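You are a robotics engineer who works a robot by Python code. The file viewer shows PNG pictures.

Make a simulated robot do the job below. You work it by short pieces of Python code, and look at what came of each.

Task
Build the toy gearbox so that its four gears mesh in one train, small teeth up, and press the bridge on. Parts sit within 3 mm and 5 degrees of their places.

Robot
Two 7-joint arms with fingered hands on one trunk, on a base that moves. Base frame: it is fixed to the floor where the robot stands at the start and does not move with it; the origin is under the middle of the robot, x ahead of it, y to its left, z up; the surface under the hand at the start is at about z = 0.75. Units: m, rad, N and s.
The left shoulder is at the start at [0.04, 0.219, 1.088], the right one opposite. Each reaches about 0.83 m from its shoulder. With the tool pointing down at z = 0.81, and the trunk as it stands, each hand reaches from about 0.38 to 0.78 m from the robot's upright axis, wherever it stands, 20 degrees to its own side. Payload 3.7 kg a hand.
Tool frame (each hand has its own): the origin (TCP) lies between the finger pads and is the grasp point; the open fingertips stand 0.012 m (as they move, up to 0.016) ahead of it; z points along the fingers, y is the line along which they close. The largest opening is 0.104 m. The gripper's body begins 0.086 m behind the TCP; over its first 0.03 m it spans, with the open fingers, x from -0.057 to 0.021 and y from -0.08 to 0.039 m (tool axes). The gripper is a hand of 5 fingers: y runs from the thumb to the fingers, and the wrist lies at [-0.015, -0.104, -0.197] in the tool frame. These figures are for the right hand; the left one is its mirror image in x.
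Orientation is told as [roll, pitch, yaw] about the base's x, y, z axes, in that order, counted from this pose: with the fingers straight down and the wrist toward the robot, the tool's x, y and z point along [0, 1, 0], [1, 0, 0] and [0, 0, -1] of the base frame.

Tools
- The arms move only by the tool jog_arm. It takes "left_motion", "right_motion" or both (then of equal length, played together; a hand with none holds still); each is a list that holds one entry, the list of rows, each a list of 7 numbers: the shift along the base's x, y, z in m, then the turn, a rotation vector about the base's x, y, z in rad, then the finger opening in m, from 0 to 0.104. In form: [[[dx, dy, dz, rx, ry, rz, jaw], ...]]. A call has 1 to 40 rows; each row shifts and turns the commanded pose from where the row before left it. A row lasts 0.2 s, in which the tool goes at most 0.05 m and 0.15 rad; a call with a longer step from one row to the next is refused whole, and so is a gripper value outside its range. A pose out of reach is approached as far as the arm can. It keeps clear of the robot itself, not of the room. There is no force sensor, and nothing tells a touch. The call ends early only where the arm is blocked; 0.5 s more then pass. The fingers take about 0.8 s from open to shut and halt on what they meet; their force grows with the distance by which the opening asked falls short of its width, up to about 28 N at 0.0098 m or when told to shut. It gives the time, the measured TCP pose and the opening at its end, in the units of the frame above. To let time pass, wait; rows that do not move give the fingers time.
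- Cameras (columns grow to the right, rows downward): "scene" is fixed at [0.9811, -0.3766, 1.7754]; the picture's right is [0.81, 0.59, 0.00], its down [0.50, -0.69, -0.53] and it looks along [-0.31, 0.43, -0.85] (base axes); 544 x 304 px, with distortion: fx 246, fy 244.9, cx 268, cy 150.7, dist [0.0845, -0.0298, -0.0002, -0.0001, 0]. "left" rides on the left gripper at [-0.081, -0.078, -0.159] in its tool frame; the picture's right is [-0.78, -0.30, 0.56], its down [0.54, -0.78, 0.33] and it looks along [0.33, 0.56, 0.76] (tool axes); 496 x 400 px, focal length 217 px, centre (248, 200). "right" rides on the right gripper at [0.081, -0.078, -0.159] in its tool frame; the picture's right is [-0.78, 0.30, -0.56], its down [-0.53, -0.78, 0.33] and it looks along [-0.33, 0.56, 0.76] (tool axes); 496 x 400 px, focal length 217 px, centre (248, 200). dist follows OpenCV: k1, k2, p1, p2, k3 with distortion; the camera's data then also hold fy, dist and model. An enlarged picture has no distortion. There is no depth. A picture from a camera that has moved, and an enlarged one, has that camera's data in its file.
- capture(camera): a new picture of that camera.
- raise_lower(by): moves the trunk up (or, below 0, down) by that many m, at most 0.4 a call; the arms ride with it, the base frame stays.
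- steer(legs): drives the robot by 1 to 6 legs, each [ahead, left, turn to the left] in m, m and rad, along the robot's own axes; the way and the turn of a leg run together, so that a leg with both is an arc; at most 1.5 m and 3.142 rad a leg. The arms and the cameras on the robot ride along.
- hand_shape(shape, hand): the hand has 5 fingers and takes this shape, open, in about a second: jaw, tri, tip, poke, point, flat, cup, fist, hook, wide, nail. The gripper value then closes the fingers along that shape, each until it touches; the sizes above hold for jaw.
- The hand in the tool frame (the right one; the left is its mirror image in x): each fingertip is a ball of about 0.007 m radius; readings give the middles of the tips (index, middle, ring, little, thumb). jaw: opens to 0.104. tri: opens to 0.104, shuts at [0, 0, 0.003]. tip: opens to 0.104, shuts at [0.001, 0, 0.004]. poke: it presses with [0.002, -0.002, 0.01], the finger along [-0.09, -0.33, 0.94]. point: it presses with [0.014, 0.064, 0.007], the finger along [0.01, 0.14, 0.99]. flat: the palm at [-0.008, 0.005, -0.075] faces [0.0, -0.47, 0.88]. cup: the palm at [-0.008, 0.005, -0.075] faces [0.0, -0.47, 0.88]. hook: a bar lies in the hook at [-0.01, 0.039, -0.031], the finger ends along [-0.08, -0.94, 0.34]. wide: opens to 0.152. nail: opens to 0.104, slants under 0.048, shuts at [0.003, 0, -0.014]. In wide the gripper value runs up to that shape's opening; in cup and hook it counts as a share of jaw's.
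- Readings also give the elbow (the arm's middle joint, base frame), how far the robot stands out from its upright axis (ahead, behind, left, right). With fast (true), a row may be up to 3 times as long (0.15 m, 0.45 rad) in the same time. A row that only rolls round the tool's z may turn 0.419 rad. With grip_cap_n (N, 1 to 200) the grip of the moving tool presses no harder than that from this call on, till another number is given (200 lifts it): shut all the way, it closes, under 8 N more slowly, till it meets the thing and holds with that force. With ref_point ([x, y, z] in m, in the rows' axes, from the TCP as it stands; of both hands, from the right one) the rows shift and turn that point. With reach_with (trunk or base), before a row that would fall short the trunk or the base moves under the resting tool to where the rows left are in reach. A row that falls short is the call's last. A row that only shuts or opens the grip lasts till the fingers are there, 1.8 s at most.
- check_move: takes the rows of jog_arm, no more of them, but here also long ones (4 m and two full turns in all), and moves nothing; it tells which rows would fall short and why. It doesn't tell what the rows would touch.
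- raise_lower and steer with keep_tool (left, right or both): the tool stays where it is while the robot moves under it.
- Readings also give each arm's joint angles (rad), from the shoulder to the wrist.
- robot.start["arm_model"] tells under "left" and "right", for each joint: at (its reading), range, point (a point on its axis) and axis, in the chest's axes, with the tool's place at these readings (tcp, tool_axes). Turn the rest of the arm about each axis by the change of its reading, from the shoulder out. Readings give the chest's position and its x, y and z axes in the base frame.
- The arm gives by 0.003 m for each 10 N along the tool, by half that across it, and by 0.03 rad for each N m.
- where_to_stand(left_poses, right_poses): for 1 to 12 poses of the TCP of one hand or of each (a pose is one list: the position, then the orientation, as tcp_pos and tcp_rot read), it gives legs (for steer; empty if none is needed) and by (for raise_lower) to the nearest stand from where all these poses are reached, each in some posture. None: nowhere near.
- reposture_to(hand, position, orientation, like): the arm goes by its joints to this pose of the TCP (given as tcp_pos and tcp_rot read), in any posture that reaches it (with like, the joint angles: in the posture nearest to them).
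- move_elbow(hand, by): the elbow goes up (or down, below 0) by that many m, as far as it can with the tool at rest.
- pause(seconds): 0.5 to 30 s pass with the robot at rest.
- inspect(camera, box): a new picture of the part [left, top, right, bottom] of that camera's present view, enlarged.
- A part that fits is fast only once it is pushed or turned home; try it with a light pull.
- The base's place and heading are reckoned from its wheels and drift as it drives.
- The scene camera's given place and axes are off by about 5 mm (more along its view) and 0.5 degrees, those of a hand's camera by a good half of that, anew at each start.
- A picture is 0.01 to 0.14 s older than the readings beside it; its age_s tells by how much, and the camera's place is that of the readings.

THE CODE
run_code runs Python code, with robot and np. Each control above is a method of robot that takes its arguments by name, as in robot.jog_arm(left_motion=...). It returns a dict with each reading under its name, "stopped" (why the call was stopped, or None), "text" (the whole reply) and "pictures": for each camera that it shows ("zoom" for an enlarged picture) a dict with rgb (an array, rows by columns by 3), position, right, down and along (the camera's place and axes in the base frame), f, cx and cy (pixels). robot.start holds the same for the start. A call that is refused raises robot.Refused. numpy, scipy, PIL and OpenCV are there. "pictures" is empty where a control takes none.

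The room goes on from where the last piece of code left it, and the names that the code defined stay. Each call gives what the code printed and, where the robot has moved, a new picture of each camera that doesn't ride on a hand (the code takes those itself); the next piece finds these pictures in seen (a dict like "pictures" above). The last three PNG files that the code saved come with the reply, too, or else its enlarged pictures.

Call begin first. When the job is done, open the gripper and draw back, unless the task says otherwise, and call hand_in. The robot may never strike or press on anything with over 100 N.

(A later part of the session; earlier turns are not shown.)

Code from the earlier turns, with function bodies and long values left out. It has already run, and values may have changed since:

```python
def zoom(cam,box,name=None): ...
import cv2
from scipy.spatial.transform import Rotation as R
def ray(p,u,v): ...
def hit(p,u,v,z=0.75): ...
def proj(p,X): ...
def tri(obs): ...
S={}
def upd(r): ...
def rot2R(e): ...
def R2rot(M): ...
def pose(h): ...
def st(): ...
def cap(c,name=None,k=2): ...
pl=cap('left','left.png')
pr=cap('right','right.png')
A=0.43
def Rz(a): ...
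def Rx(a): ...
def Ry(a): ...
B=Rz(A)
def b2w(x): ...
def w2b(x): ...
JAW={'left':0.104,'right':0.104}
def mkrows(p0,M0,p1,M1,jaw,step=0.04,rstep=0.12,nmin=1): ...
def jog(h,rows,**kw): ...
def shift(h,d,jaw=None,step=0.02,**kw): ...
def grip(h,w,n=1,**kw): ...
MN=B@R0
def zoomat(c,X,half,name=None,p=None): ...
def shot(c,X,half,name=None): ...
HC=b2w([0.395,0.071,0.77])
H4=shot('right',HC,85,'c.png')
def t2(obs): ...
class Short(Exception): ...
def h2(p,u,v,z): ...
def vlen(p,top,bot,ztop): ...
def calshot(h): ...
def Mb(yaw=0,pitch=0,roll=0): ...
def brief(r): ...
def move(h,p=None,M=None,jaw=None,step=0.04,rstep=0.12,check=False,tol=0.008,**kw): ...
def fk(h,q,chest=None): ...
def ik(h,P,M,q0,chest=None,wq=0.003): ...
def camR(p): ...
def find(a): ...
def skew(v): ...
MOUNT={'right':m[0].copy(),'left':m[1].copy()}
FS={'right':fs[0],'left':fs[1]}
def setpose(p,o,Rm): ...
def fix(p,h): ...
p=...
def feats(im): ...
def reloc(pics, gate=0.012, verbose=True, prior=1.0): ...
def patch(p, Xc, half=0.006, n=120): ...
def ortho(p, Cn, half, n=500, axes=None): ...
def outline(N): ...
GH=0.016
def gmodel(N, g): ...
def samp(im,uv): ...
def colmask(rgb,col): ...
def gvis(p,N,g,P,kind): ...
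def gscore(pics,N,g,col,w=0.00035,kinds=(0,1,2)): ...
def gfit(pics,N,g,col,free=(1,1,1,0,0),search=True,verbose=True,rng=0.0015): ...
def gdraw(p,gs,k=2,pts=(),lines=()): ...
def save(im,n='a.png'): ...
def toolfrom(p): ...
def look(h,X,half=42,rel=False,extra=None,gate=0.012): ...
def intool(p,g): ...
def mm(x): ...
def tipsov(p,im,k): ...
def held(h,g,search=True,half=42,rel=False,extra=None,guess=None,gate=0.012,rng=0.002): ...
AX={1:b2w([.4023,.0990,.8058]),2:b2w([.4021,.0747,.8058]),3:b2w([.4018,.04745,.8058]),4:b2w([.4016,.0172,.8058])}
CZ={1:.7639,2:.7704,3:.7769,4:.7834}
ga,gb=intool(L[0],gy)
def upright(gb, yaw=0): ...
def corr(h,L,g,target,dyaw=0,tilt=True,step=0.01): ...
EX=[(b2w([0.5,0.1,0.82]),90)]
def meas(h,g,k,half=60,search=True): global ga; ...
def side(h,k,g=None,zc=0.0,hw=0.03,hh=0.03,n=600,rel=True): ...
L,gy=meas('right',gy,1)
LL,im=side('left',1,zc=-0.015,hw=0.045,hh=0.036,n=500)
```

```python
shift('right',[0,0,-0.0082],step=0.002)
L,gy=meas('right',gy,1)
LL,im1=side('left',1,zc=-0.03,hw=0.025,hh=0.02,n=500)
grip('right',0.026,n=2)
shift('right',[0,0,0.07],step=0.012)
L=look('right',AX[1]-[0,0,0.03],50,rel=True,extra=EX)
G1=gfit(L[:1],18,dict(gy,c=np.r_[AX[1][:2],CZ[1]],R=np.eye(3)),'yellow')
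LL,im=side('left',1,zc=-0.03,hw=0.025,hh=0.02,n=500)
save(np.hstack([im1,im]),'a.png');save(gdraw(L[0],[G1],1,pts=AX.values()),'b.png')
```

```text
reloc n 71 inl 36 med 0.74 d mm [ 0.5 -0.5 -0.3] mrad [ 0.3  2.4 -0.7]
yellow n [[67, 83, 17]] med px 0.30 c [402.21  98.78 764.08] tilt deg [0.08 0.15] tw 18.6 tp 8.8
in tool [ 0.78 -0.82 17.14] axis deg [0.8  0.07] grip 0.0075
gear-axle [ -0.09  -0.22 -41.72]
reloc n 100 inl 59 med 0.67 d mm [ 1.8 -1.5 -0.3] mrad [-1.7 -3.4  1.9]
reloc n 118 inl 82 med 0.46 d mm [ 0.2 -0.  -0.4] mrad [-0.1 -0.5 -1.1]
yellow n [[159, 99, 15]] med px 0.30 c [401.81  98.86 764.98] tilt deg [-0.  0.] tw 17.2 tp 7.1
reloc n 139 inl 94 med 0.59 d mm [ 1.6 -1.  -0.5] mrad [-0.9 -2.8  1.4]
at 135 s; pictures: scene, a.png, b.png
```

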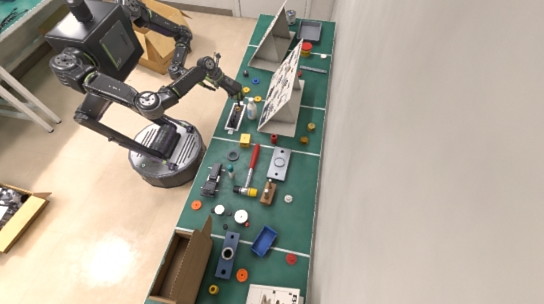

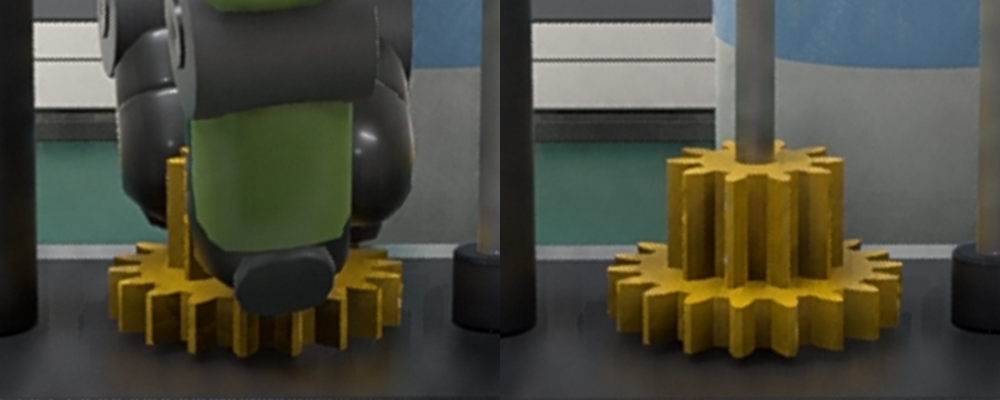

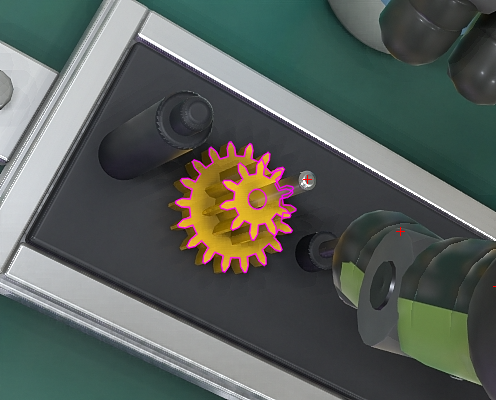

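```python
print('leg',w2b(h2(pl,884,365,0)).round(3),w2b(h2(pl,535,545,0)).round(3),w2b(h2(H4['full'],185,795,0)).round(3),w2b(h2(pr,710,795,0)).round(3))
move('left',b2w([0.22,0.28,0.95]),Mb(0,-0.4))
move('left',b2w([0.20,0.32,1.02]),MN)
move('right',b2w([0.36,0.05,0.95]),MN)
move('right',b2w([0.36,-0.18,1.0]),MN)
move('right',b2w([0.40,-0.30,1.05]),Mb(-0.6))
p=fix(cap('right','a.png'),'right');SV=p
move('right',b2w([0.36,-0.30,1.05]),Mb(-1.1))
p=fix(cap('right','b.png'),'right');SV2=p
st()
```

```text
leg [ 0.448 -0.08   0.   ] [0.458 0.994 0.   ] [ 0.44  -0.097  0.   ] [ 0.179 -1.925  0.   ]
left hand out of reach, approached as far as the arm can: row 4 (row 4: joint 4 at its end (1 is at the shoulder); short by 0.035 m and 0.087 rad)
Traceback (most recent call last):
  File "code31", line 3, in <module>
    move('left',b2w([0.22,0.28,0.95]),Mb(0,-0.4))
    ~~~~^^^^^^^^^^^^^^^^^^^^^^^^^^^^^^^^^^^^^^^^^
  File "code16", line 16, in move
    brief(r);raise Short('move err %s %s'%((p1-p).round(4),round(er,3)))
             ^^^^^^^^^^^^^^^^^^^^^^^^^^^^^^^^^^^^^^^^^^^^^^^^^^^^^^^^^^^
Short: move err [ 0.0305 -0.0261 -0.057 ] 0.181
at 137 s; pictures: scene
```

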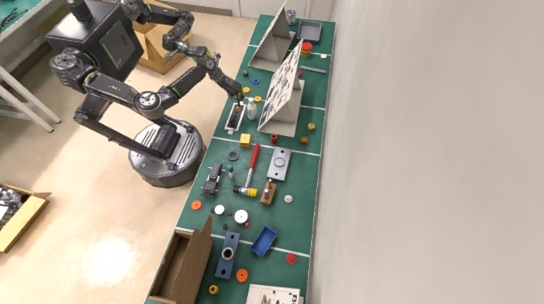

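```python
move('left',b2w([0.28,0.32,0.93]),Mb(0,-0.3))
move('left',b2w([0.25,0.36,1.06]),MN)
move('right',b2w([0.36,0.05,0.95]),MN)
move('right',b2w([0.36,-0.18,1.0]),MN)
move('right',b2w([0.40,-0.30,1.05]),Mb(-0.6))
p=fix(cap('right','a.png'),'right');SV=p
move('right',b2w([0.36,-0.30,1.05]),Mb(-1.1))
p=fix(cap('right','b.png'),'right');SV2=p
st()
```

```text
left [0.0786, 0.4295, 1.0598] [0.007, -0.011, 0.434] 0.0199 tri elbow [-0.2217, 0.5336, 1.0891] q [1.372, 1.038, -0.757, 2.103, 1.236, -1.798, 0.857]
right [0.4526, -0.1231, 1.0498] [-0.002, -0.006, -0.671] 0.0254 tri elbow [0.2037, -0.2951, 1.1403] q [1.682, 0.85, -1.279, 1.454, -2.243, 1.962, -1.7]
base [-0.2171, 0.0045, 0.425] trunk [-0.345, 0.127] t 144.7
at 145 s; pictures: scene, a.png, b.png
```

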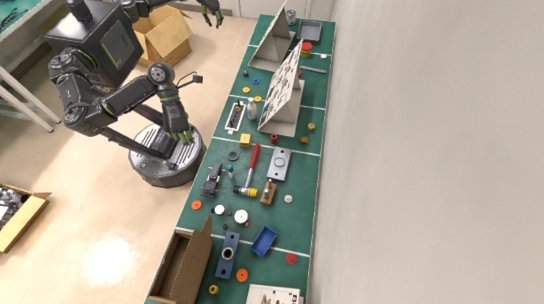

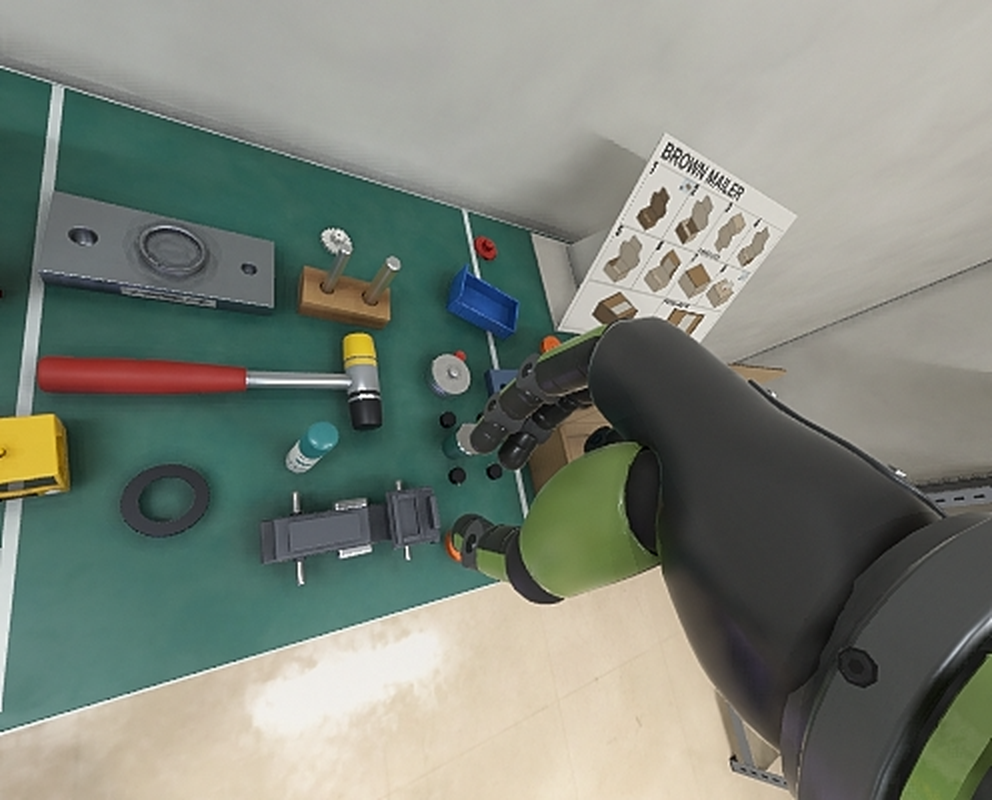

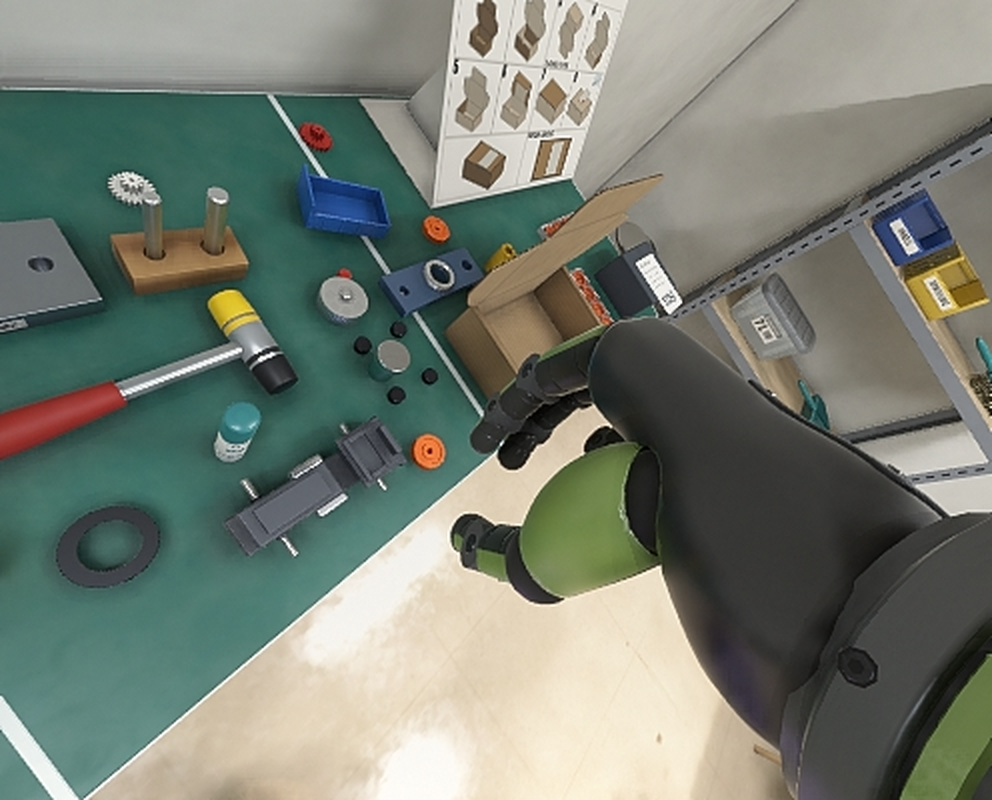

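```python
sc=zoom('scene',[230,150,340,304],'a.png')
z3=zoom('scene',[185,125,305,235]);z3b=zoom('scene',[140,190,320,304])
for n,o in dict(white=[(SV2,131,184)],red=[(SV,486,246),(SV2,316,134)],pin1=[(SV,345,249),(SV2,152,198)],pin2=[(SV,394,264),(SV2,217,194)],glue=[(SV,323,433),(SV2,243,413)]).items():
    extra={'white':[(z3,392,205)],'red':[(z3b,437,187)],'pin1':[(z3,341,155)],'pin2':[(z3,331,184)],'glue':[(z3,229,116)]}[n]
    Xk,ee=tri([(p,(u+.5)/2,(v+.5)/2) for p,u,v in o]+extra);print(n,mm(w2b(Xk)),ee)
for n,(p,u,v) in dict(standfront=(SV2,435,205),standback=(SV2,360,100),standfar=(SV2,573,180),wall1=(SV2,20,92),wall2=(SV2,350,98),bluebox=(SV2,305,225)).items(): print(n,mm(w2b(h2(p,u,v,0.75))))
print('flap',mm(w2b(tri([(SV2,331.5,87.5),(SV,392,184)])[0])))
print('stand top',mm(w2b(h2(SV,665,133,1.01))),mm(w2b(h2(SV,797,215,1.01))))
save(sc['rgb'])
```

```text
white [ 743.81 -346.38  758.67] [0.0002, 0.0002]
red [ 790.21 -579.74  756.98] [0.0016, 0.0017, 0.0003]
pin1 [ 657.81 -321.56  852.6 ] [0.0009, 0.0009, 0.0001]
pin2 [ 652.48 -369.32  852.78] [0.0012, 0.0012, 0.0001]
glue [ 477.41 -287.52  846.78] [0.001, 0.0004, 0.0009]
standfront [ 661.59 -703.37  750.  ]
standback [ 846.77 -692.75  750.  ]
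standfar [  649.51 -1114.03   750.  ]
wall1 [ 854.34 -314.88  750.  ]
wall2 [ 850.12 -677.15  750.  ]
bluebox [ 672.35 -489.74  750.  ]
flap [ 459.56 -615.74 1066.6 ]
stand top [ 819.37 -707.11 1010.  ] [  820.47 -1143.8   1010.  ]
at 145 s; pictures: a.png
```

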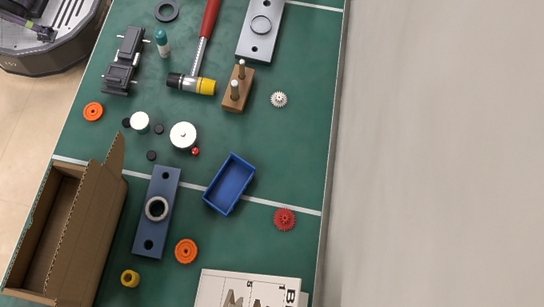

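```python
move('right',b2w([0.40,-0.06,0.97]),Mb(0.0))
move('right',b2w([0.42,-0.05,0.95]),Mb(0.55),jaw=0.034)
move('left',b2w([0.37,0.27,0.94]),Mb(-0.6,-0.6))
P,M=pose('right')
LL=look('left',P+M@[0,-0.06,-0.11],130)
im=ortho(LL[0],P+M@[0,-0.06,-0.11],(0.16,0.14),960,axes=(M[:,1],M[:,2]))
for y in np.arange(-0.2,0.11,0.05):
    x=int((y+0.06+0.16)*3000);cv2.line(im,(x,0),(x,840),(255,0,0),1);cv2.putText(im,'%d'%round(y*1000),(x+2,15),0,0.5,(255,0,0))
for z in np.arange(-0.2,0.01,0.05):
    y=int((z+0.11+0.14)*3000);cv2.line(im,(0,y),(960,y),(255,0,0),1);cv2.putText(im,'%d'%round(z*1000),(2,y-2),0,0.5,(255,0,0))
save(im);print(mm(M.T@(LL[0]['position']-P)))
print('flap near',tri([(SV2,235,150),(z3b,214,68)]))
```

```text
[408.14 -14.76 -79.03]
flap near (array([ 0.64422589, -0.26989334,  0.88872121]), [0.0013, 0.0013])
at 150 s; pictures: scene, a.png
```

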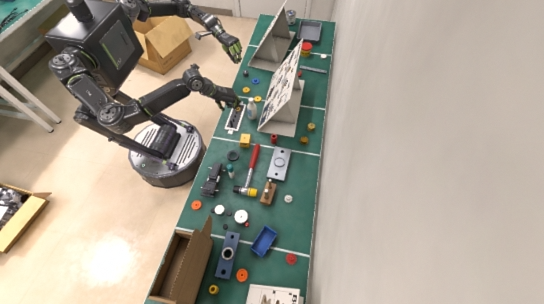

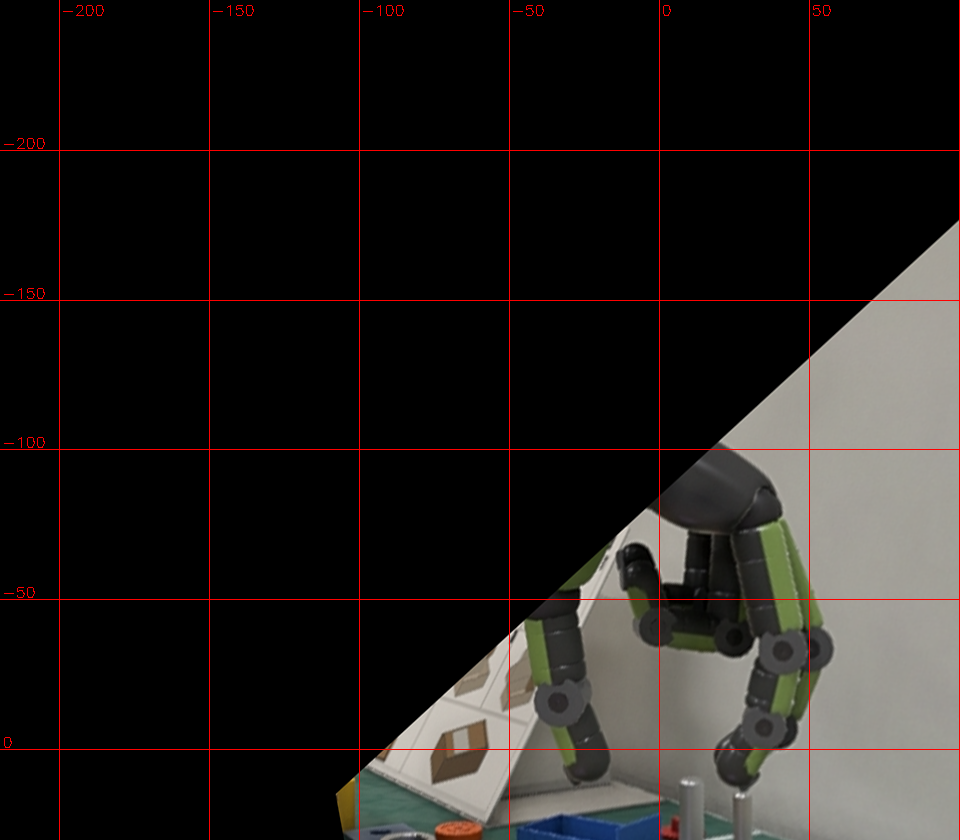

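```python
move('left',b2w([0.35,0.20,0.97]),Mb(-0.95,-0.75))
P,M=pose('right')
LL=look('left',P+M@[0,-0.06,-0.11],150)
im=ortho(LL[0],P+M@[0,-0.06,-0.11],(0.16,0.14),800,axes=(M[:,1],M[:,2]))
for y in np.arange(-0.2,0.11,0.05):
    x=int((y+0.06+0.16)*2500);cv2.line(im,(x,0),(x,840),(255,0,0),1);cv2.putText(im,'%d'%round(y*1000),(x+2,15),0,0.5,(255,0,0))
for z in np.arange(-0.2,0.01,0.05):
    y=int((z+0.11+0.14)*2500);cv2.line(im,(0,y),(960,y),(255,0,0),1);cv2.putText(im,'%d'%round(z*1000),(2,y-2),0,0.5,(255,0,0))
save(im);print(mm(M.T@(LL[0]['position']-P)))
print(w2b(np.array([0.644,-0.270,0.889])))
```

```text
[412.2  -23.74 -86.03]
[ 0.47281883 -0.51388555  0.889     ]
at 152 s; pictures: scene, a.png
```

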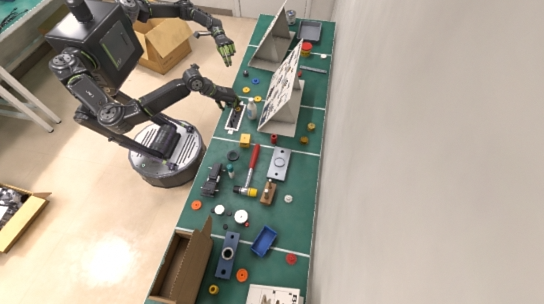

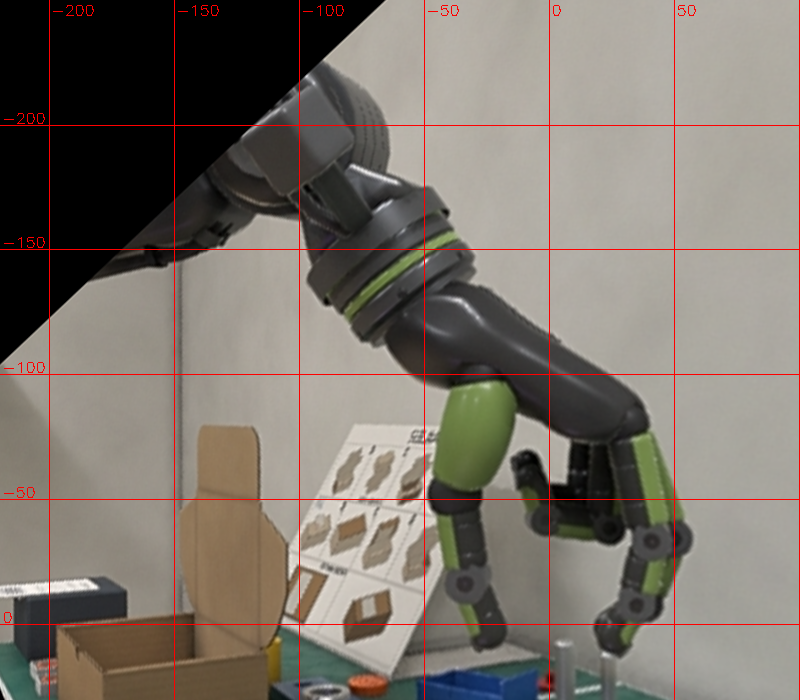

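```python
ODO=[np.eye(3),np.zeros(3)]   # map = ODO[0]@odom+ODO[1]
def pose(h): return ODO[0]@np.array(S[h+'_tcp_pos'])+ODO[1],ODO[0]@rot2R(S[h+'_tcp_rot'])
def fix(p,h):
    if p.get('fixed'):return p
    Rn=camR(p);q=setpose(p,ODO[0]@(p['position']+Rn@MOUNT[h][:3])+ODO[1],ODO[0]@Rn@R.from_rotvec(MOUNT[h][3:]).as_matrix());q['f']=p['f']*(1+FS[h]);q['fixed']=True;q['cam']=h
    return q
def jog(h,rows,**kw):
    rows=[list(map(float,ODO[0].T@r[:3]))+list(map(float,ODO[0].T@r[3:6]))+[r[6]] for r in rows]
    for i in range(0,len(rows),40):
        r=upd(robot.jog_arm(**{h+'_motion':[rows[i:i+40]]},**kw))
        if r.get('stopped'): brief(r);break
    JAW[h]=rows[-1][6]
    return r
def basepose():
    x,y,th=S['robot x, y, heading'];p=w2b(ODO[0]@[x,y,0]+ODO[1]);return p[0],p[1],th+np.arctan2(ODO[0][1,0],ODO[0][0,0])-A
def drive(u,w,dh=0,**kw):
    u0,w0,h0=basepose();d=Rz(-h0)@[u-u0,w-w0,0];legs=[]
    if np.hypot(d[0],d[1])>0.003: legs.append([float(d[0]),float(d[1]),0])
    if abs(dh-h0)>0.02: legs.append([0,0,float(dh-h0)])
    r=upd(robot.steer(legs=legs,**kw));brief(r);print('base',np.round(basepose(),3))
def chest(): return ODO[0]@np.array(S['chest position'])+ODO[1],ODO[0]@np.array(S['chest axes']).T
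def stb():
    for h in('left','right'):
        P,M=pose(h);print(h,mm(w2b(P)).round(0),(R2rot(M)-[0,0,A]).round(3),S[h+'_grip_width'],'elbow',mm(w2b(ODO[0]@S[h+'_elbow']+ODO[1])).round(0),'q',np.round(S[h+'_joint angles'],2))
    print('base',np.round(basepose(),3),'chest z',S['chest position'][2],'out',S['stands out'])
move('left',b2w([0.28,0.32,1.02]),Mb(-0.3,-0.2))
move('left',b2w([0.20,0.42,1.10]),Mb(0.2))
move('right',b2w([0.32,-0.10,1.03]),MN)
stb()
drive(-0.196,-0.08)
drive(0.04,-0.08)
stb()
q,e_=ik('right',b2w([0.7424,-0.346,0.768]),MN,np.array(S['right_joint angles']),chest());print(q.round(2),e_,mm(fk('right',q,chest())[2]@B).round(0))
p=fix(cap('right','a.png'),'right')
```

```text
left [ 200.  421. 1101.] [-0.005 -0.001  0.194] 0.0199 elbow [ -44.  607. 1123.] q [ 1.6   1.26 -0.85  2.13  1.41 -1.86  0.94]
right [ 320. -100. 1032.] [ 0.007 -0.006  0.   ] 0.0325 elbow [  68. -349. 1134.] q [ 1.66  0.84 -1.27  1.89 -1.96  1.55 -2.14]
base [-0.195  0.095 -0.005] chest z 1.1056 out [0.579, 0.377, 0.591, 0.514]

base [-0.195 -0.08  -0.005]

base [ 0.033 -0.082 -0.005]
left [ 428.  246. 1100.] [-0.005 -0.002  0.192] 0.0199 elbow [ 185.  432. 1124.] q [ 1.6   1.26 -0.85  2.14  1.41 -1.86  0.94]
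right [ 549. -275. 1032.] [ 0.006 -0.004  0.001] 0.0325 elbow [ 294. -523. 1130.] q [ 1.66  0.84 -1.27  1.89 -1.96  1.55 -2.15]
base [ 0.033 -0.082 -0.005] chest z 1.106 out [0.579, 0.377, 0.592, 0.514]
[ 1.26  0.43 -1.38  0.7  -2.03  0.78 -2.77] 0.00025297604449804536 [[  72. -234. 1106.]
 [  71. -302. 1106.]
 [ 154. -342. 1080.]
 [ 355. -417. 1020.]
 [ 448. -412.  999.]
 [ 638. -361.  965.]
 [ 671. -361.  921.]]
at 161 s; pictures: scene, a.png
```

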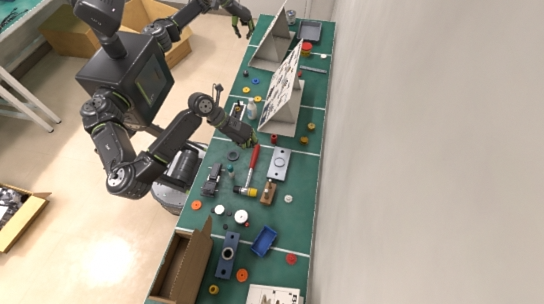

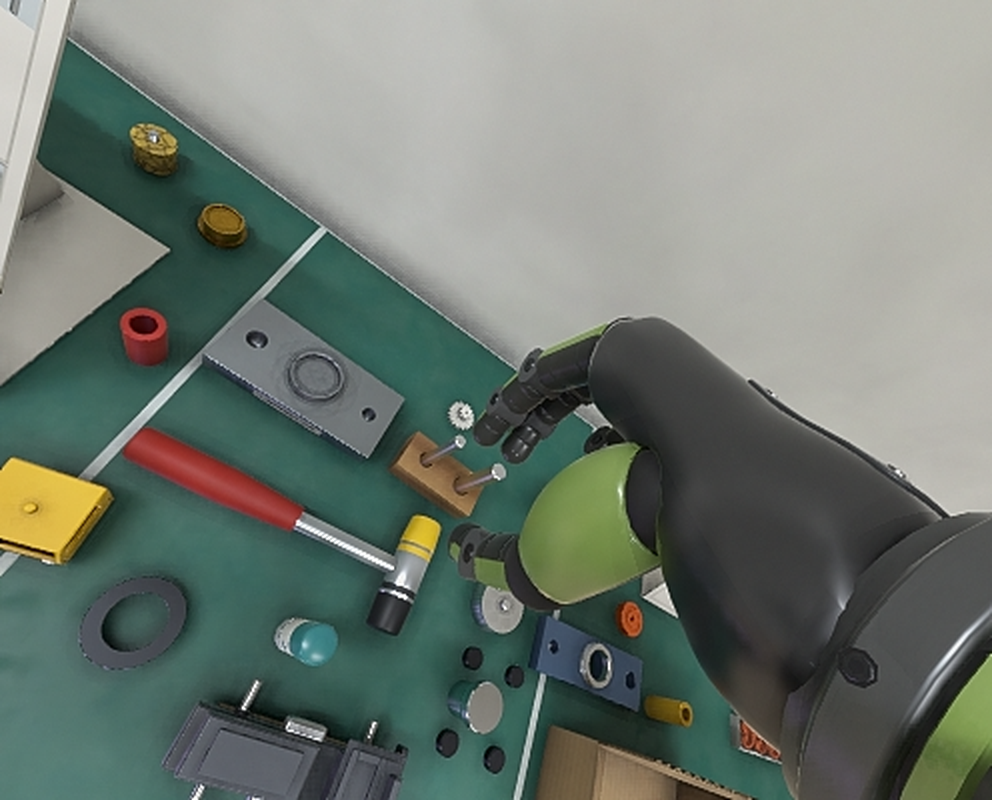

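```python
move('right',b2w([0.68,-0.32,1.02]),MN);stb()
move('right',b2w([0.742,-0.33,0.90]),MN);stb()
Wc=b2w([0.744,-0.346,0.751])
L=look('right',Wc+[0,0,.01],42)
save(np.hstack([L[0]['rgb'],L[1]['rgb']]))
```

```text
left [ 429.  246. 1100.] [-0.005 -0.002  0.192] 0.0199 elbow [ 184.  433. 1122.] q [ 1.6   1.26 -0.85  2.14  1.41 -1.86  0.94]
right [ 681. -319. 1019.] [-0.002  0.002  0.003] 0.0325 elbow [ 335. -478. 1132.] q [ 1.64  0.65 -1.3   1.26 -1.98  1.34 -2.55]
base [ 0.033 -0.082 -0.005] chest z 1.1062 out [0.711, 0.376, 0.592, 0.467]
left [ 429.  246. 1100.] [-0.005 -0.002  0.192] 0.0199 elbow [ 184.  433. 1122.] q [ 1.6   1.26 -0.85  2.14  1.41 -1.86  0.94]
right [ 741. -330.  899.] [ 0.     0.004 -0.006] 0.0325 elbow [ 358. -442. 1083.] q [ 1.46  0.5  -1.35  0.91 -2.02  1.05 -2.69]
base [ 0.033 -0.082 -0.005] chest z 1.1062 out [0.772, 0.376, 0.592, 0.422]
at 163 s; pictures: scene, a.png
```

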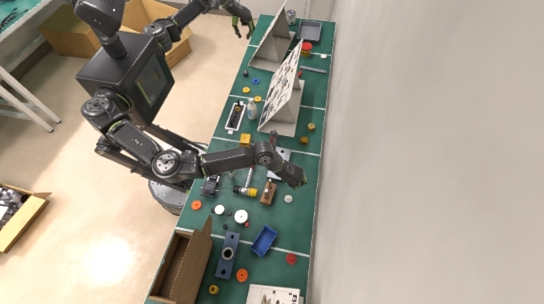

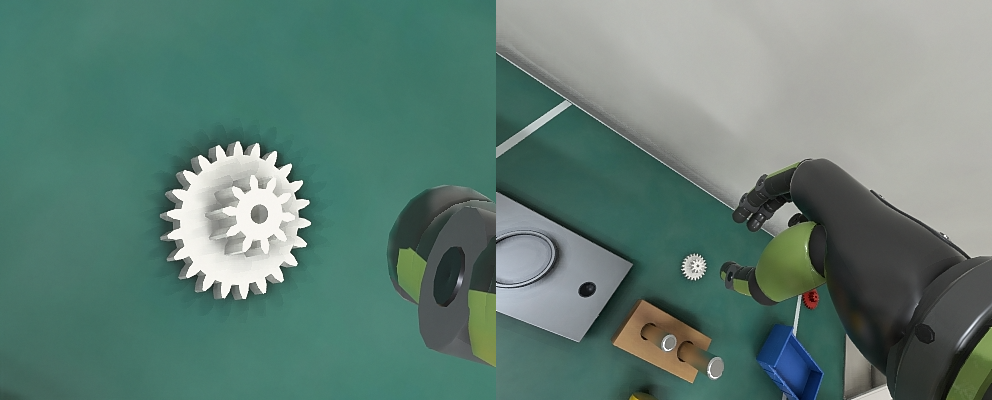

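```python
def gear_at(p,N,col,u,v,z=0.751):
    g=dict(c=hit(p,u,v,z+GH)-[0,0,GH],R=np.eye(3),tw=0,tp=0)
    g=gfit([p],N,g,col,verbose=False,rng=0.001);return gfit([p],N,g,col,search=False)
gw=gear_at(L[0],22,'white',260,214);im0=gdraw(L[0],[gw],1)
print('pins',mm(w2b(hit(L[1],173,343,0.853))),mm(w2b(hit(L[1],218,368,0.853))),'edge',mm(w2b(hit(L[1],75,102,0.75))),mm(w2b(hit(L[1],200,185,0.75))))
GT=np.array([0,0.0005,0.017])
move('right',gw['c']-MN@GT+[0,0,0.07],MN,step=0.02)
move('right',gw['c']-MN@GT+[0,0,0.03],MN,step=0.015)
L=look('right',gw['c']+[0,0,.01],42)
gw=gfit(L[:1],22,gw,'white',rng=0.003);gw=gfit(L[:1],22,gw,'white',search=False)
print('in tool',mm(intool(L[0],gw)[0]));stb()
save(np.hstack([im0,gdraw(L[0],[gw],1),L[1]['rgb']]))
zs_=zoom('scene',[255,165,310,220],'b.png')
```

```text
white n [[241, 110, 24]] med px 0.31 c [ 740.61 -347.83  751.09] tilt deg [-0.  0.] tw 4.1 tp 25.4
pins [ 655.61 -321.58  853.  ] [ 649.36 -367.4   853.  ] edge [ 860.48 -100.52  750.  ] [ 857.64 -296.08  750.  ]
white n [[211, 109, 24]] med px 0.29 c [ 741.22 -347.76  750.39] tilt deg [-0.  0.] tw 4.2 tp 25.5
white n [[211, 109, 24]] med px 0.29 c [ 741.22 -347.76  750.39] tilt deg [-0.  0.] tw 4.2 tp 25.5
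in tool [ 0.3   1.53 46.51]
left [ 429.  246. 1100.] [-0.005 -0.002  0.192] 0.0199 elbow [ 184.  433. 1122.] q [ 1.6   1.26 -0.85  2.14  1.41 -1.86  0.94]
right [ 741. -348.  798.] [-0.002  0.003  0.004] 0.0325 elbow [ 350. -432. 1033.] q [ 1.3   0.48 -1.37  0.8  -2.03  0.85 -2.74]
base [ 0.033 -0.082 -0.005] chest z 1.1062 out [0.771, 0.376, 0.592, 0.413]
at 165 s; pictures: scene, a.png, b.png
```

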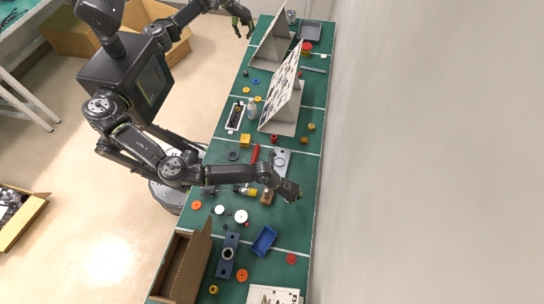

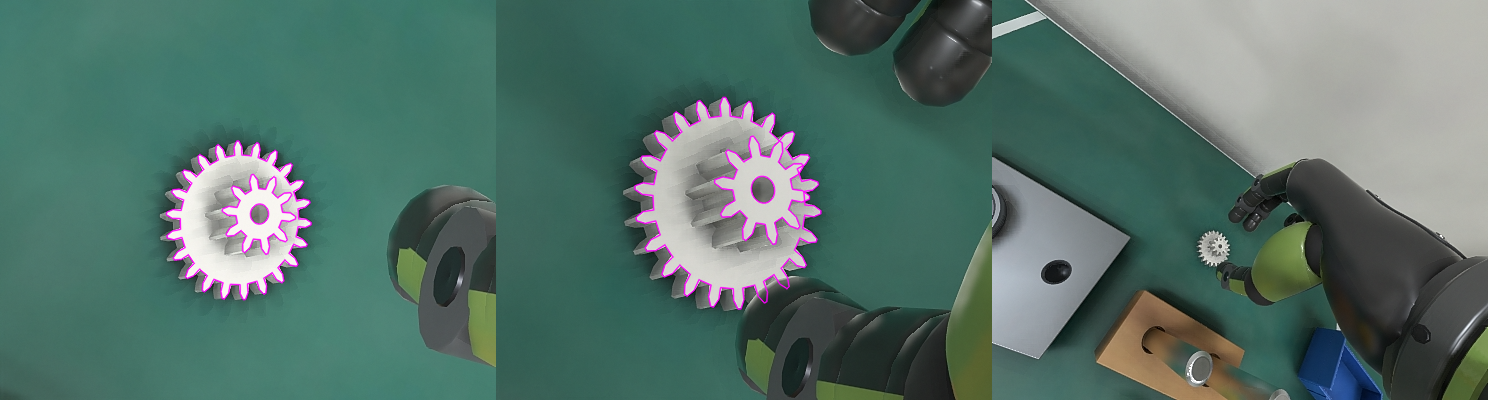

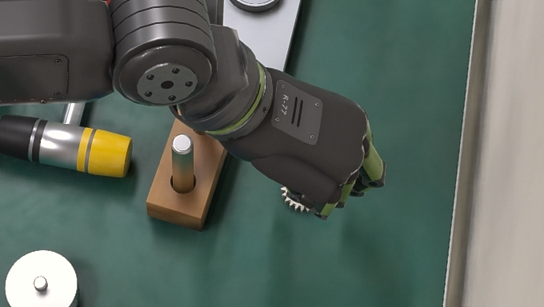

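```python
GT=np.array([0.0003,0.0003,0.0172])
def descend_grip(h,L,g):
    P,M=toolfrom(L[0]);gt=GT*[1 if h=='right' else -1,1,1];d=M@(intool(L[0],g)[0]-gt)
    shift(h,d+[0,0,0.004],step=0.008)
    L=look(h,g['c']+[0,0,.01],46);g=gfit(L[:1],g['N'],g,g['col'],rng=0.002,verbose=False);g=gfit(L[:1],g['N'],g,g['col'],search=False)
    a=intool(L[0],g)[0];print('in tool',mm(a));assert np.linalg.norm(a-gt-[0,0,.004])<0.003
    P,M=toolfrom(L[0]);shift(h,M@(a-gt),step=0.003)
    grip(h,0.0,grip_cap_n=7);print(S[h+'_grip_width'],S[h+'_fingertips'])
    shift(h,[0,0,0.016],step=0.008)
    return g
gw=descend_grip('right',L,gw)
L,gw=held('right',gw,rng=0.003);ga,gb=intool(L[0],gw)
save(np.hstack([gdraw(L[0],[gw],1),L[1]['rgb']]))
```

```text
white n [[191, 109, 24]] med px 0.29 c [ 741.46 -346.9   749.49] tilt deg [-0.01  0.  ] tw 4.2 tp 25.5
in tool [-0.04 -0.25 21.93]
0.0097 [[0.0086, 0.0134, 0.0043], [-0.0092, 0.01, 0.004], [-0.0254, -0.0068, -0.0601], [-0.0359, -0.007, -0.0652], [0.0006, -0.0137, 0.0034]]
white n [[95, 94, 24]] med px 0.34 c [ 741.58 -346.89  765.84] tilt deg [0.45 1.5 ] tw 9.7 tp 31.0
in tool [ 1.25  1.   16.54] axis deg [1.43 0.3 ] grip 0.0099
at 170 s; pictures: scene, a.png
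```

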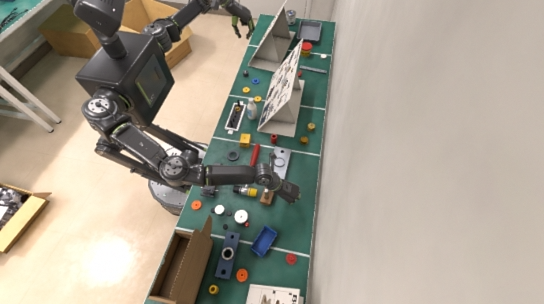

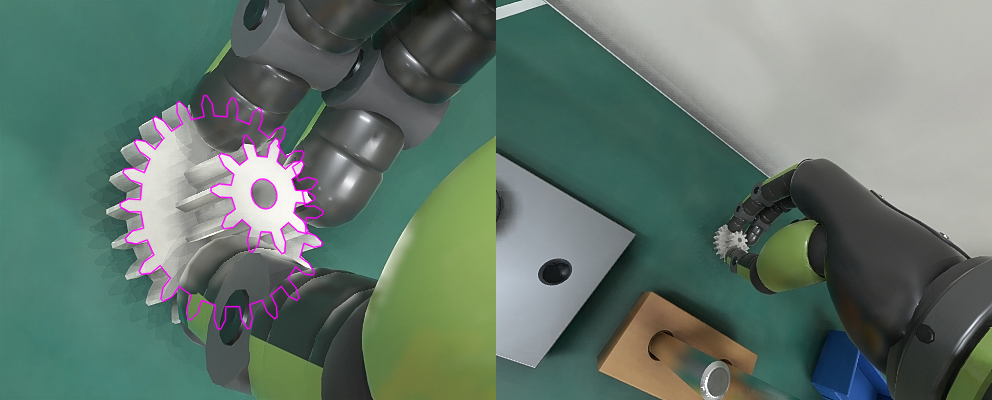

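```python
shift('right',[0,0,0.05],step=0.015)
move('right',b2w([0.74,-0.34,0.95]),MN,step=0.03)
move('right',b2w([0.60,-0.22,1.02]),MN,step=0.03)
move('right',b2w([0.55,-0.20,1.02]),MN,step=0.03)
drive(-0.196,-0.08)
drive(-0.196,0.095)
move('right',b2w([0.35,0.02,0.93]),MN,step=0.03)
stb()
def setodo(h,gate=0.04):
    L=look(h,HC,100,extra=[(b2w([0.55,0.15,0.85]),90)]);L2=reloc(L,gate,prior=0.2);L2=reloc(L2,0.006,prior=0.2)
    dR=camR(L2[0])@camR(L[0]).T;dR=Rz(R.from_matrix(dR).as_rotvec()[2]);t=L2[0]['position']-dR@L[0]['position'];t[2]=0
    ODO[0]=dR@ODO[0];ODO[1]=dR@ODO[1]+t;print('odo',np.arctan2(ODO[0][1,0],ODO[0][0,0]),mm(ODO[1]));return L2
L=setodo('right')
G1=gfit(look('right',AX[1]-[0,0,.035],42,rel=True,extra=EX)[:1],18,G1,'yellow',free=(1,1,1,0,0))
save(gdraw(L[0],[G1],2,pts=AX.values()))
```

```text
base [-0.195 -0.08  -0.004]

base [-0.189  0.098 -0.006]
left [ 204.  420. 1100.] [-0.005 -0.003  0.19 ] 0.0199 elbow [ -36.  610. 1123.] q [ 1.57  1.25 -0.82  2.14  1.4  -1.87  0.94]
right [349.  19. 928.] [ 0.001 -0.001 -0.001] 0.01 elbow [ 132. -268. 1094.] q [ 1.52  0.51 -1.43  1.77 -2.21  1.47 -1.9 ]
base [-0.189  0.097 -0.006] chest z 1.1074 out [0.592, 0.377, 0.592, 0.419]
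reloc n 162 inl 110 med 0.43 d mm [-1.5  1.5  0.3] mrad [ 0.7 -2.3 -1.6]
reloc n 158 inl 110 med 0.41 d mm [-0. -0.  0.] mrad [ 0. -0. -0.]
odo 0.0023955568886219387 [-1.52  0.23  0.  ]
reloc n 133 inl 97 med 0.38 d mm [-0.1  0.2  0. ] mrad [-0.1 -0.7  0.3]
yellow n [[168, 99, 16]] med px 0.31 c [401.48  98.67 765.05] tilt deg [-0.  0.] tw 17.2 tp 7.2
at 181 s; pictures: scene, a.png
```

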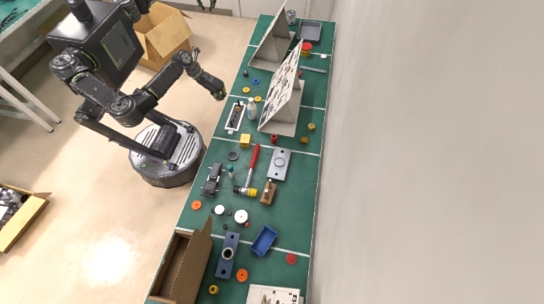

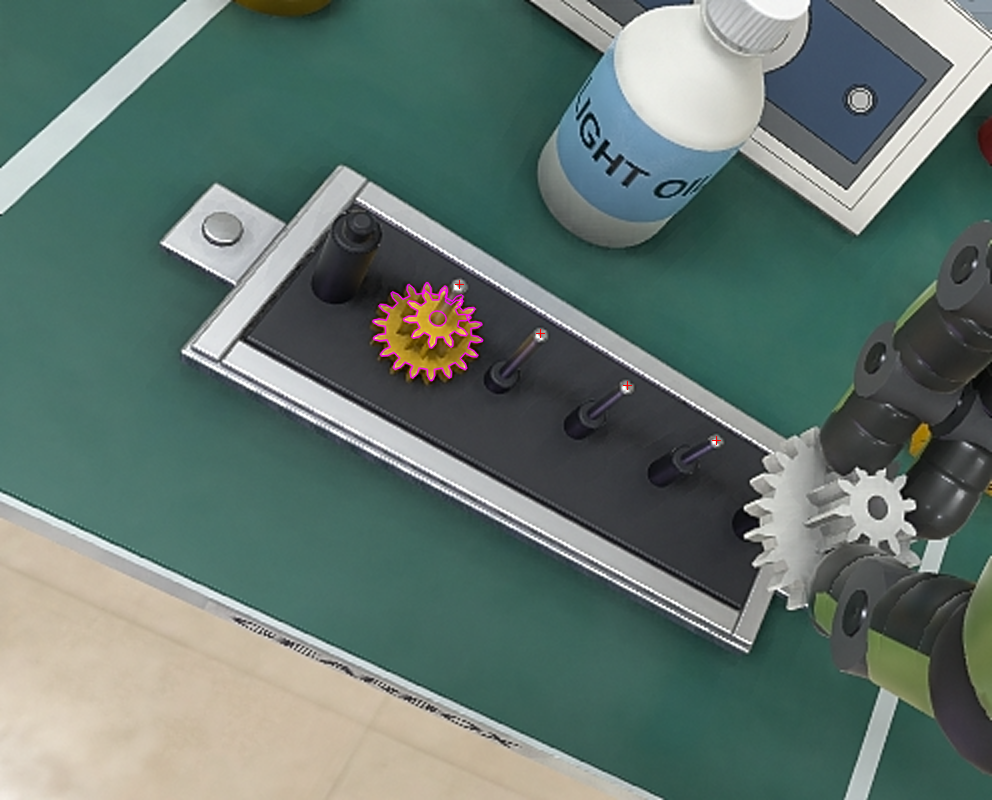

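```python
def dphase(k,gprev,g):
    d=AX[k]-AX[k-1];phi=np.arctan2(d[1],d[0]);fa=((gprev['tp']-phi)/(2*np.pi/10))%1;pw=2*np.pi/g['N']
    want=phi+np.pi+(0.5-fa)*pw;return (want-g['tw']+pw/2)%pw-pw/2
move('left',b2w([0.28,0.30,0.97]),Mb(0,-0.3))
move('left',b2w([0.28,0.24,0.87]),Mb(0,-0.6))
move('left',b2w([0.265,0.17,0.815]),Mb(0,-0.85))
move('right',b2w([0.38,0.06,0.88]),MN,step=0.03)
move('right',AX[2]+[0,0,0.03]-MN@ga,MN,step=0.02)
L,gw=meas('right',gw,2);dp=dphase(2,G1,gw);print('dphase',np.degrees(dp))
corr('right',L,gw,AX[2]+[0,0,0.005],dyaw=dp)
L,gw=meas('right',gw,2);dp=dphase(2,G1,gw);print('dphase',np.degrees(dp))
LL,im=side('left',2,hw=0.025,hh=0.02,n=1000)
save(gdraw(L[0],[gw,G1],1,pts=AX.values()),'a.png');save(im,'b.png')
```

```text
reloc n 111 inl 78 med 0.45 d mm [ 0.9 -1.1  0.7] mrad [-2.4  0.6  0.7]
white n [[102, 91, 24]] med px 0.31 c [401.93  73.17 835.85] tilt deg [1.09 0.99] tw -0.7 tp 1.1
in tool [ 2.6   0.75 16.17] axis deg [0.98 1.02] grip 0.0089
gear-axle [-0.17 -1.53 30.05]
dphase 8.051341736844037
reloc n 122 inl 83 med 0.46 d mm [ 1.1 -0.7  0.2] mrad [0.  0.2 0.1]
white n [[103, 93, 24]] med px 0.29 c [401.68  75.19 809.74] tilt deg [-0.28 -0.51] tw 7.5 tp 9.2
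in tool [ 2.44  1.05 16.61] axis deg [0.88 0.68] grip 0.0089
gear-axle [-0.42  0.49  3.94]
dphase -0.2125323470993461
reloc n 120 inl 75 med 0.56 d mm [ 1.8 -2.6  1. ] mrad [-3.4 -2.3  1.7]
at 188 s; pictures: scene, a.png, b.png
```

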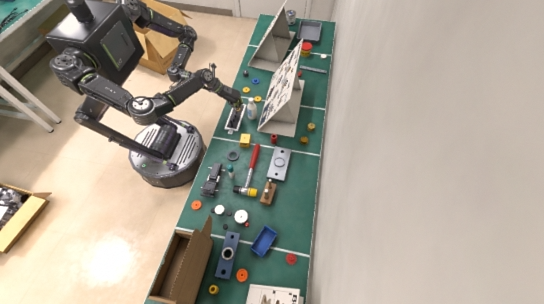

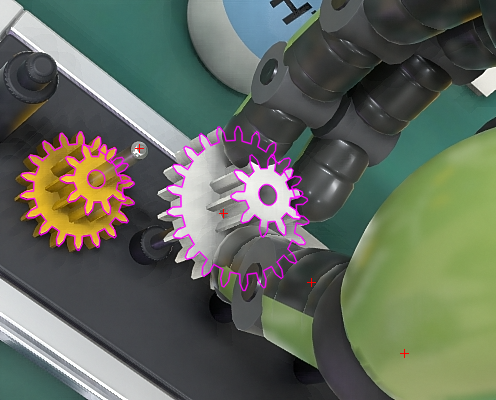

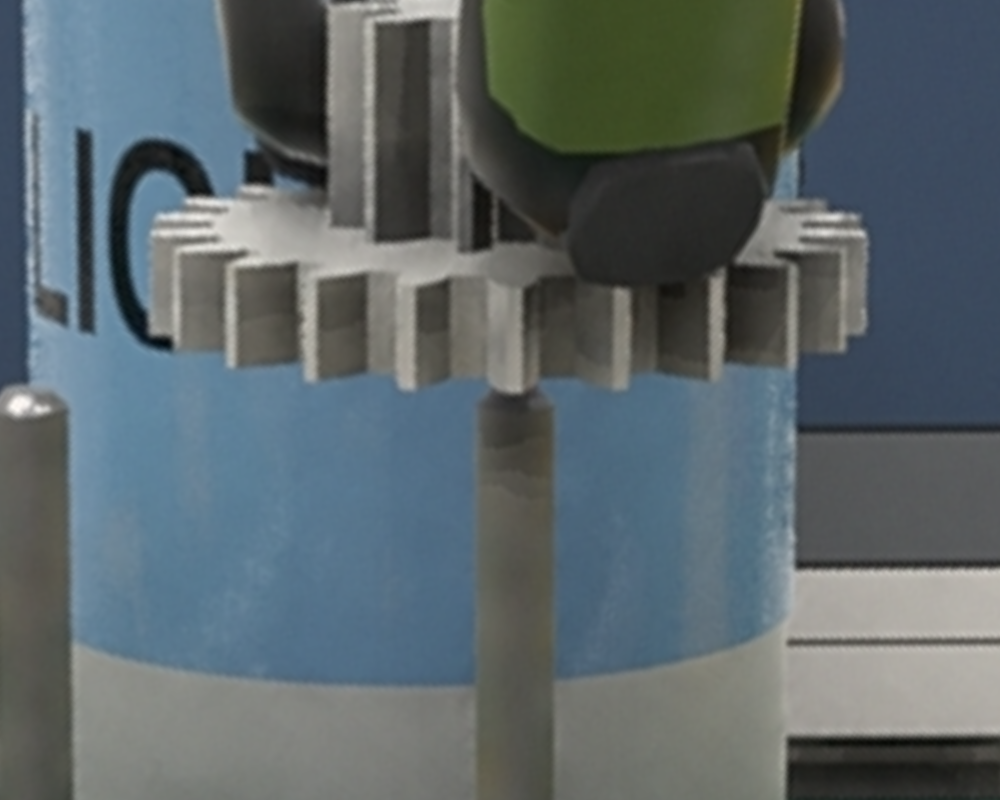

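```python
shift('right',b2w([0.0003,-0.0003,-0.001]))
shift('right',[0,0,-0.008],step=0.002)
L,gw=meas('right',gw,2);assert ga[2]>0.0155
shift('right',[0,0,0.7825-gw['c'][2]],step=0.003)
L,gw=meas('right',gw,2);dp=dphase(2,G1,gw);print('dphase',np.degrees(dp))
LL,im=side('left',2,zc=-0.02,hw=0.045,hh=0.036,n=500)
save(gdraw(L[0],[gw,G1],2,pts=AX.values()),'a.png');save(im,'b.png')
```

```text
reloc n 95 inl 63 med 0.59 d mm [ 1.  -1.1 -0.4] mrad [0.5 1.8 0. ]
white n [[97, 90, 24]] med px 0.31 c [402.24  74.71 800.74] tilt deg [-0.38 -0.69] tw 7.4 tp 9.0
in tool [ 2.54  0.92 16.5 ] axis deg [0.71 0.69] grip 0.0089
gear-axle [ 0.14  0.01 -5.06]
reloc n 100 inl 63 med 0.54 d mm [ 1.3 -1.6  0.1] mrad [ 0.2  0.3 -0.9]
white n [[100, 87, 16]] med px 0.28 c [401.77  75.22 783.35] tilt deg [-0.18 -0.16] tw 7.2 tp 9.0
in tool [ 2.4   0.83 16.4 ] axis deg [1.29 0.86] grip 0.0089
gear-axle [ -0.33   0.52 -22.45]
dphase 0.09881156137022118
reloc n 107 inl 69 med 0.58 d mm [ 2.2 -2.6  0.1] mrad [-2.2 -3.6  1.5]
at 192 s; pictures: scene, a.png, b.png
```

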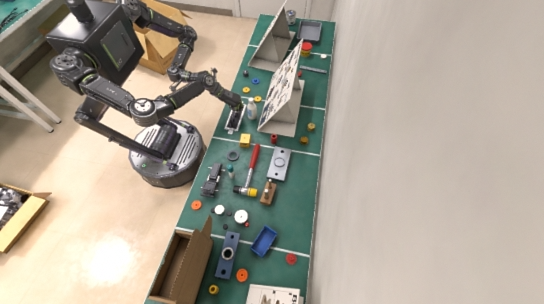

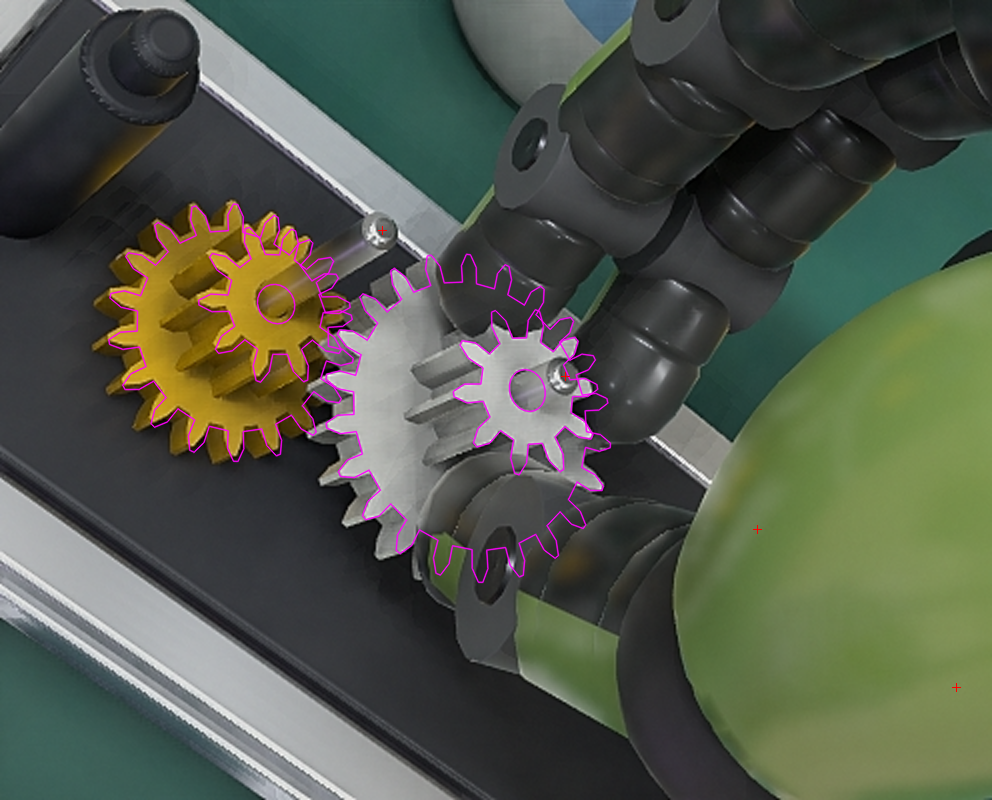

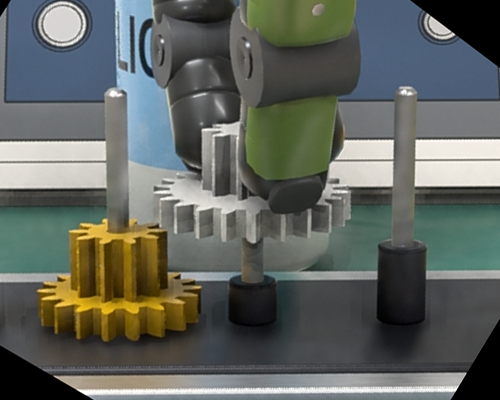

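```python
z0=ga[2]
shift('right',[0,0,-0.0055],step=0.001)
L,gw=meas('right',gw,2);assert ga[2]>z0-0.0008 and gw['c'][2]<0.779
shift('right',[0,0,CZ[2]+0.0007-gw['c'][2]],step=0.0015)
L,gw=meas('right',gw,2)
LL,im=side('left',2,zc=-0.025,hw=0.04,hh=0.025,n=800)
save(gdraw(L[0],[gw,G1],1,pts=AX.values()),'a.png');save(im,'b.png')
```

```text
reloc n 81 inl 50 med 0.43 d mm [ 1.1 -1.5  0.5] mrad [-3.1 -0.7 -0.7]
white n [[104, 82, 17]] med px 0.32 c [401.48  75.24 777.62] tilt deg [-0.25 -0.45] tw 7.6 tp 9.3
in tool [ 2.42  1.02 16.58] axis deg [0.98 0.68] grip 0.0089
gear-axle [ -0.62   0.54 -28.18]
reloc n 71 inl 42 med 0.66 d mm [ 1.  -1.  -0.2] mrad [-1.1  0.9 -0.1]
white n [[89, 84, 16]] med px 0.29 c [402.09  75.1  771.6 ] tilt deg [-0.14 -0.22] tw 7.2 tp 9.1
in tool [ 2.5   0.89 16.43] axis deg [1.18 0.87] grip 0.0089
gear-axle [-1.00e-02  4.00e-01 -3.42e+01]
reloc n 115 inl 74 med 0.56 d mm [ 1.7 -2.   0.9] mrad [-2.6 -1.6  1.7]
at 194 s; pictures: scene, a.png, b.png
```

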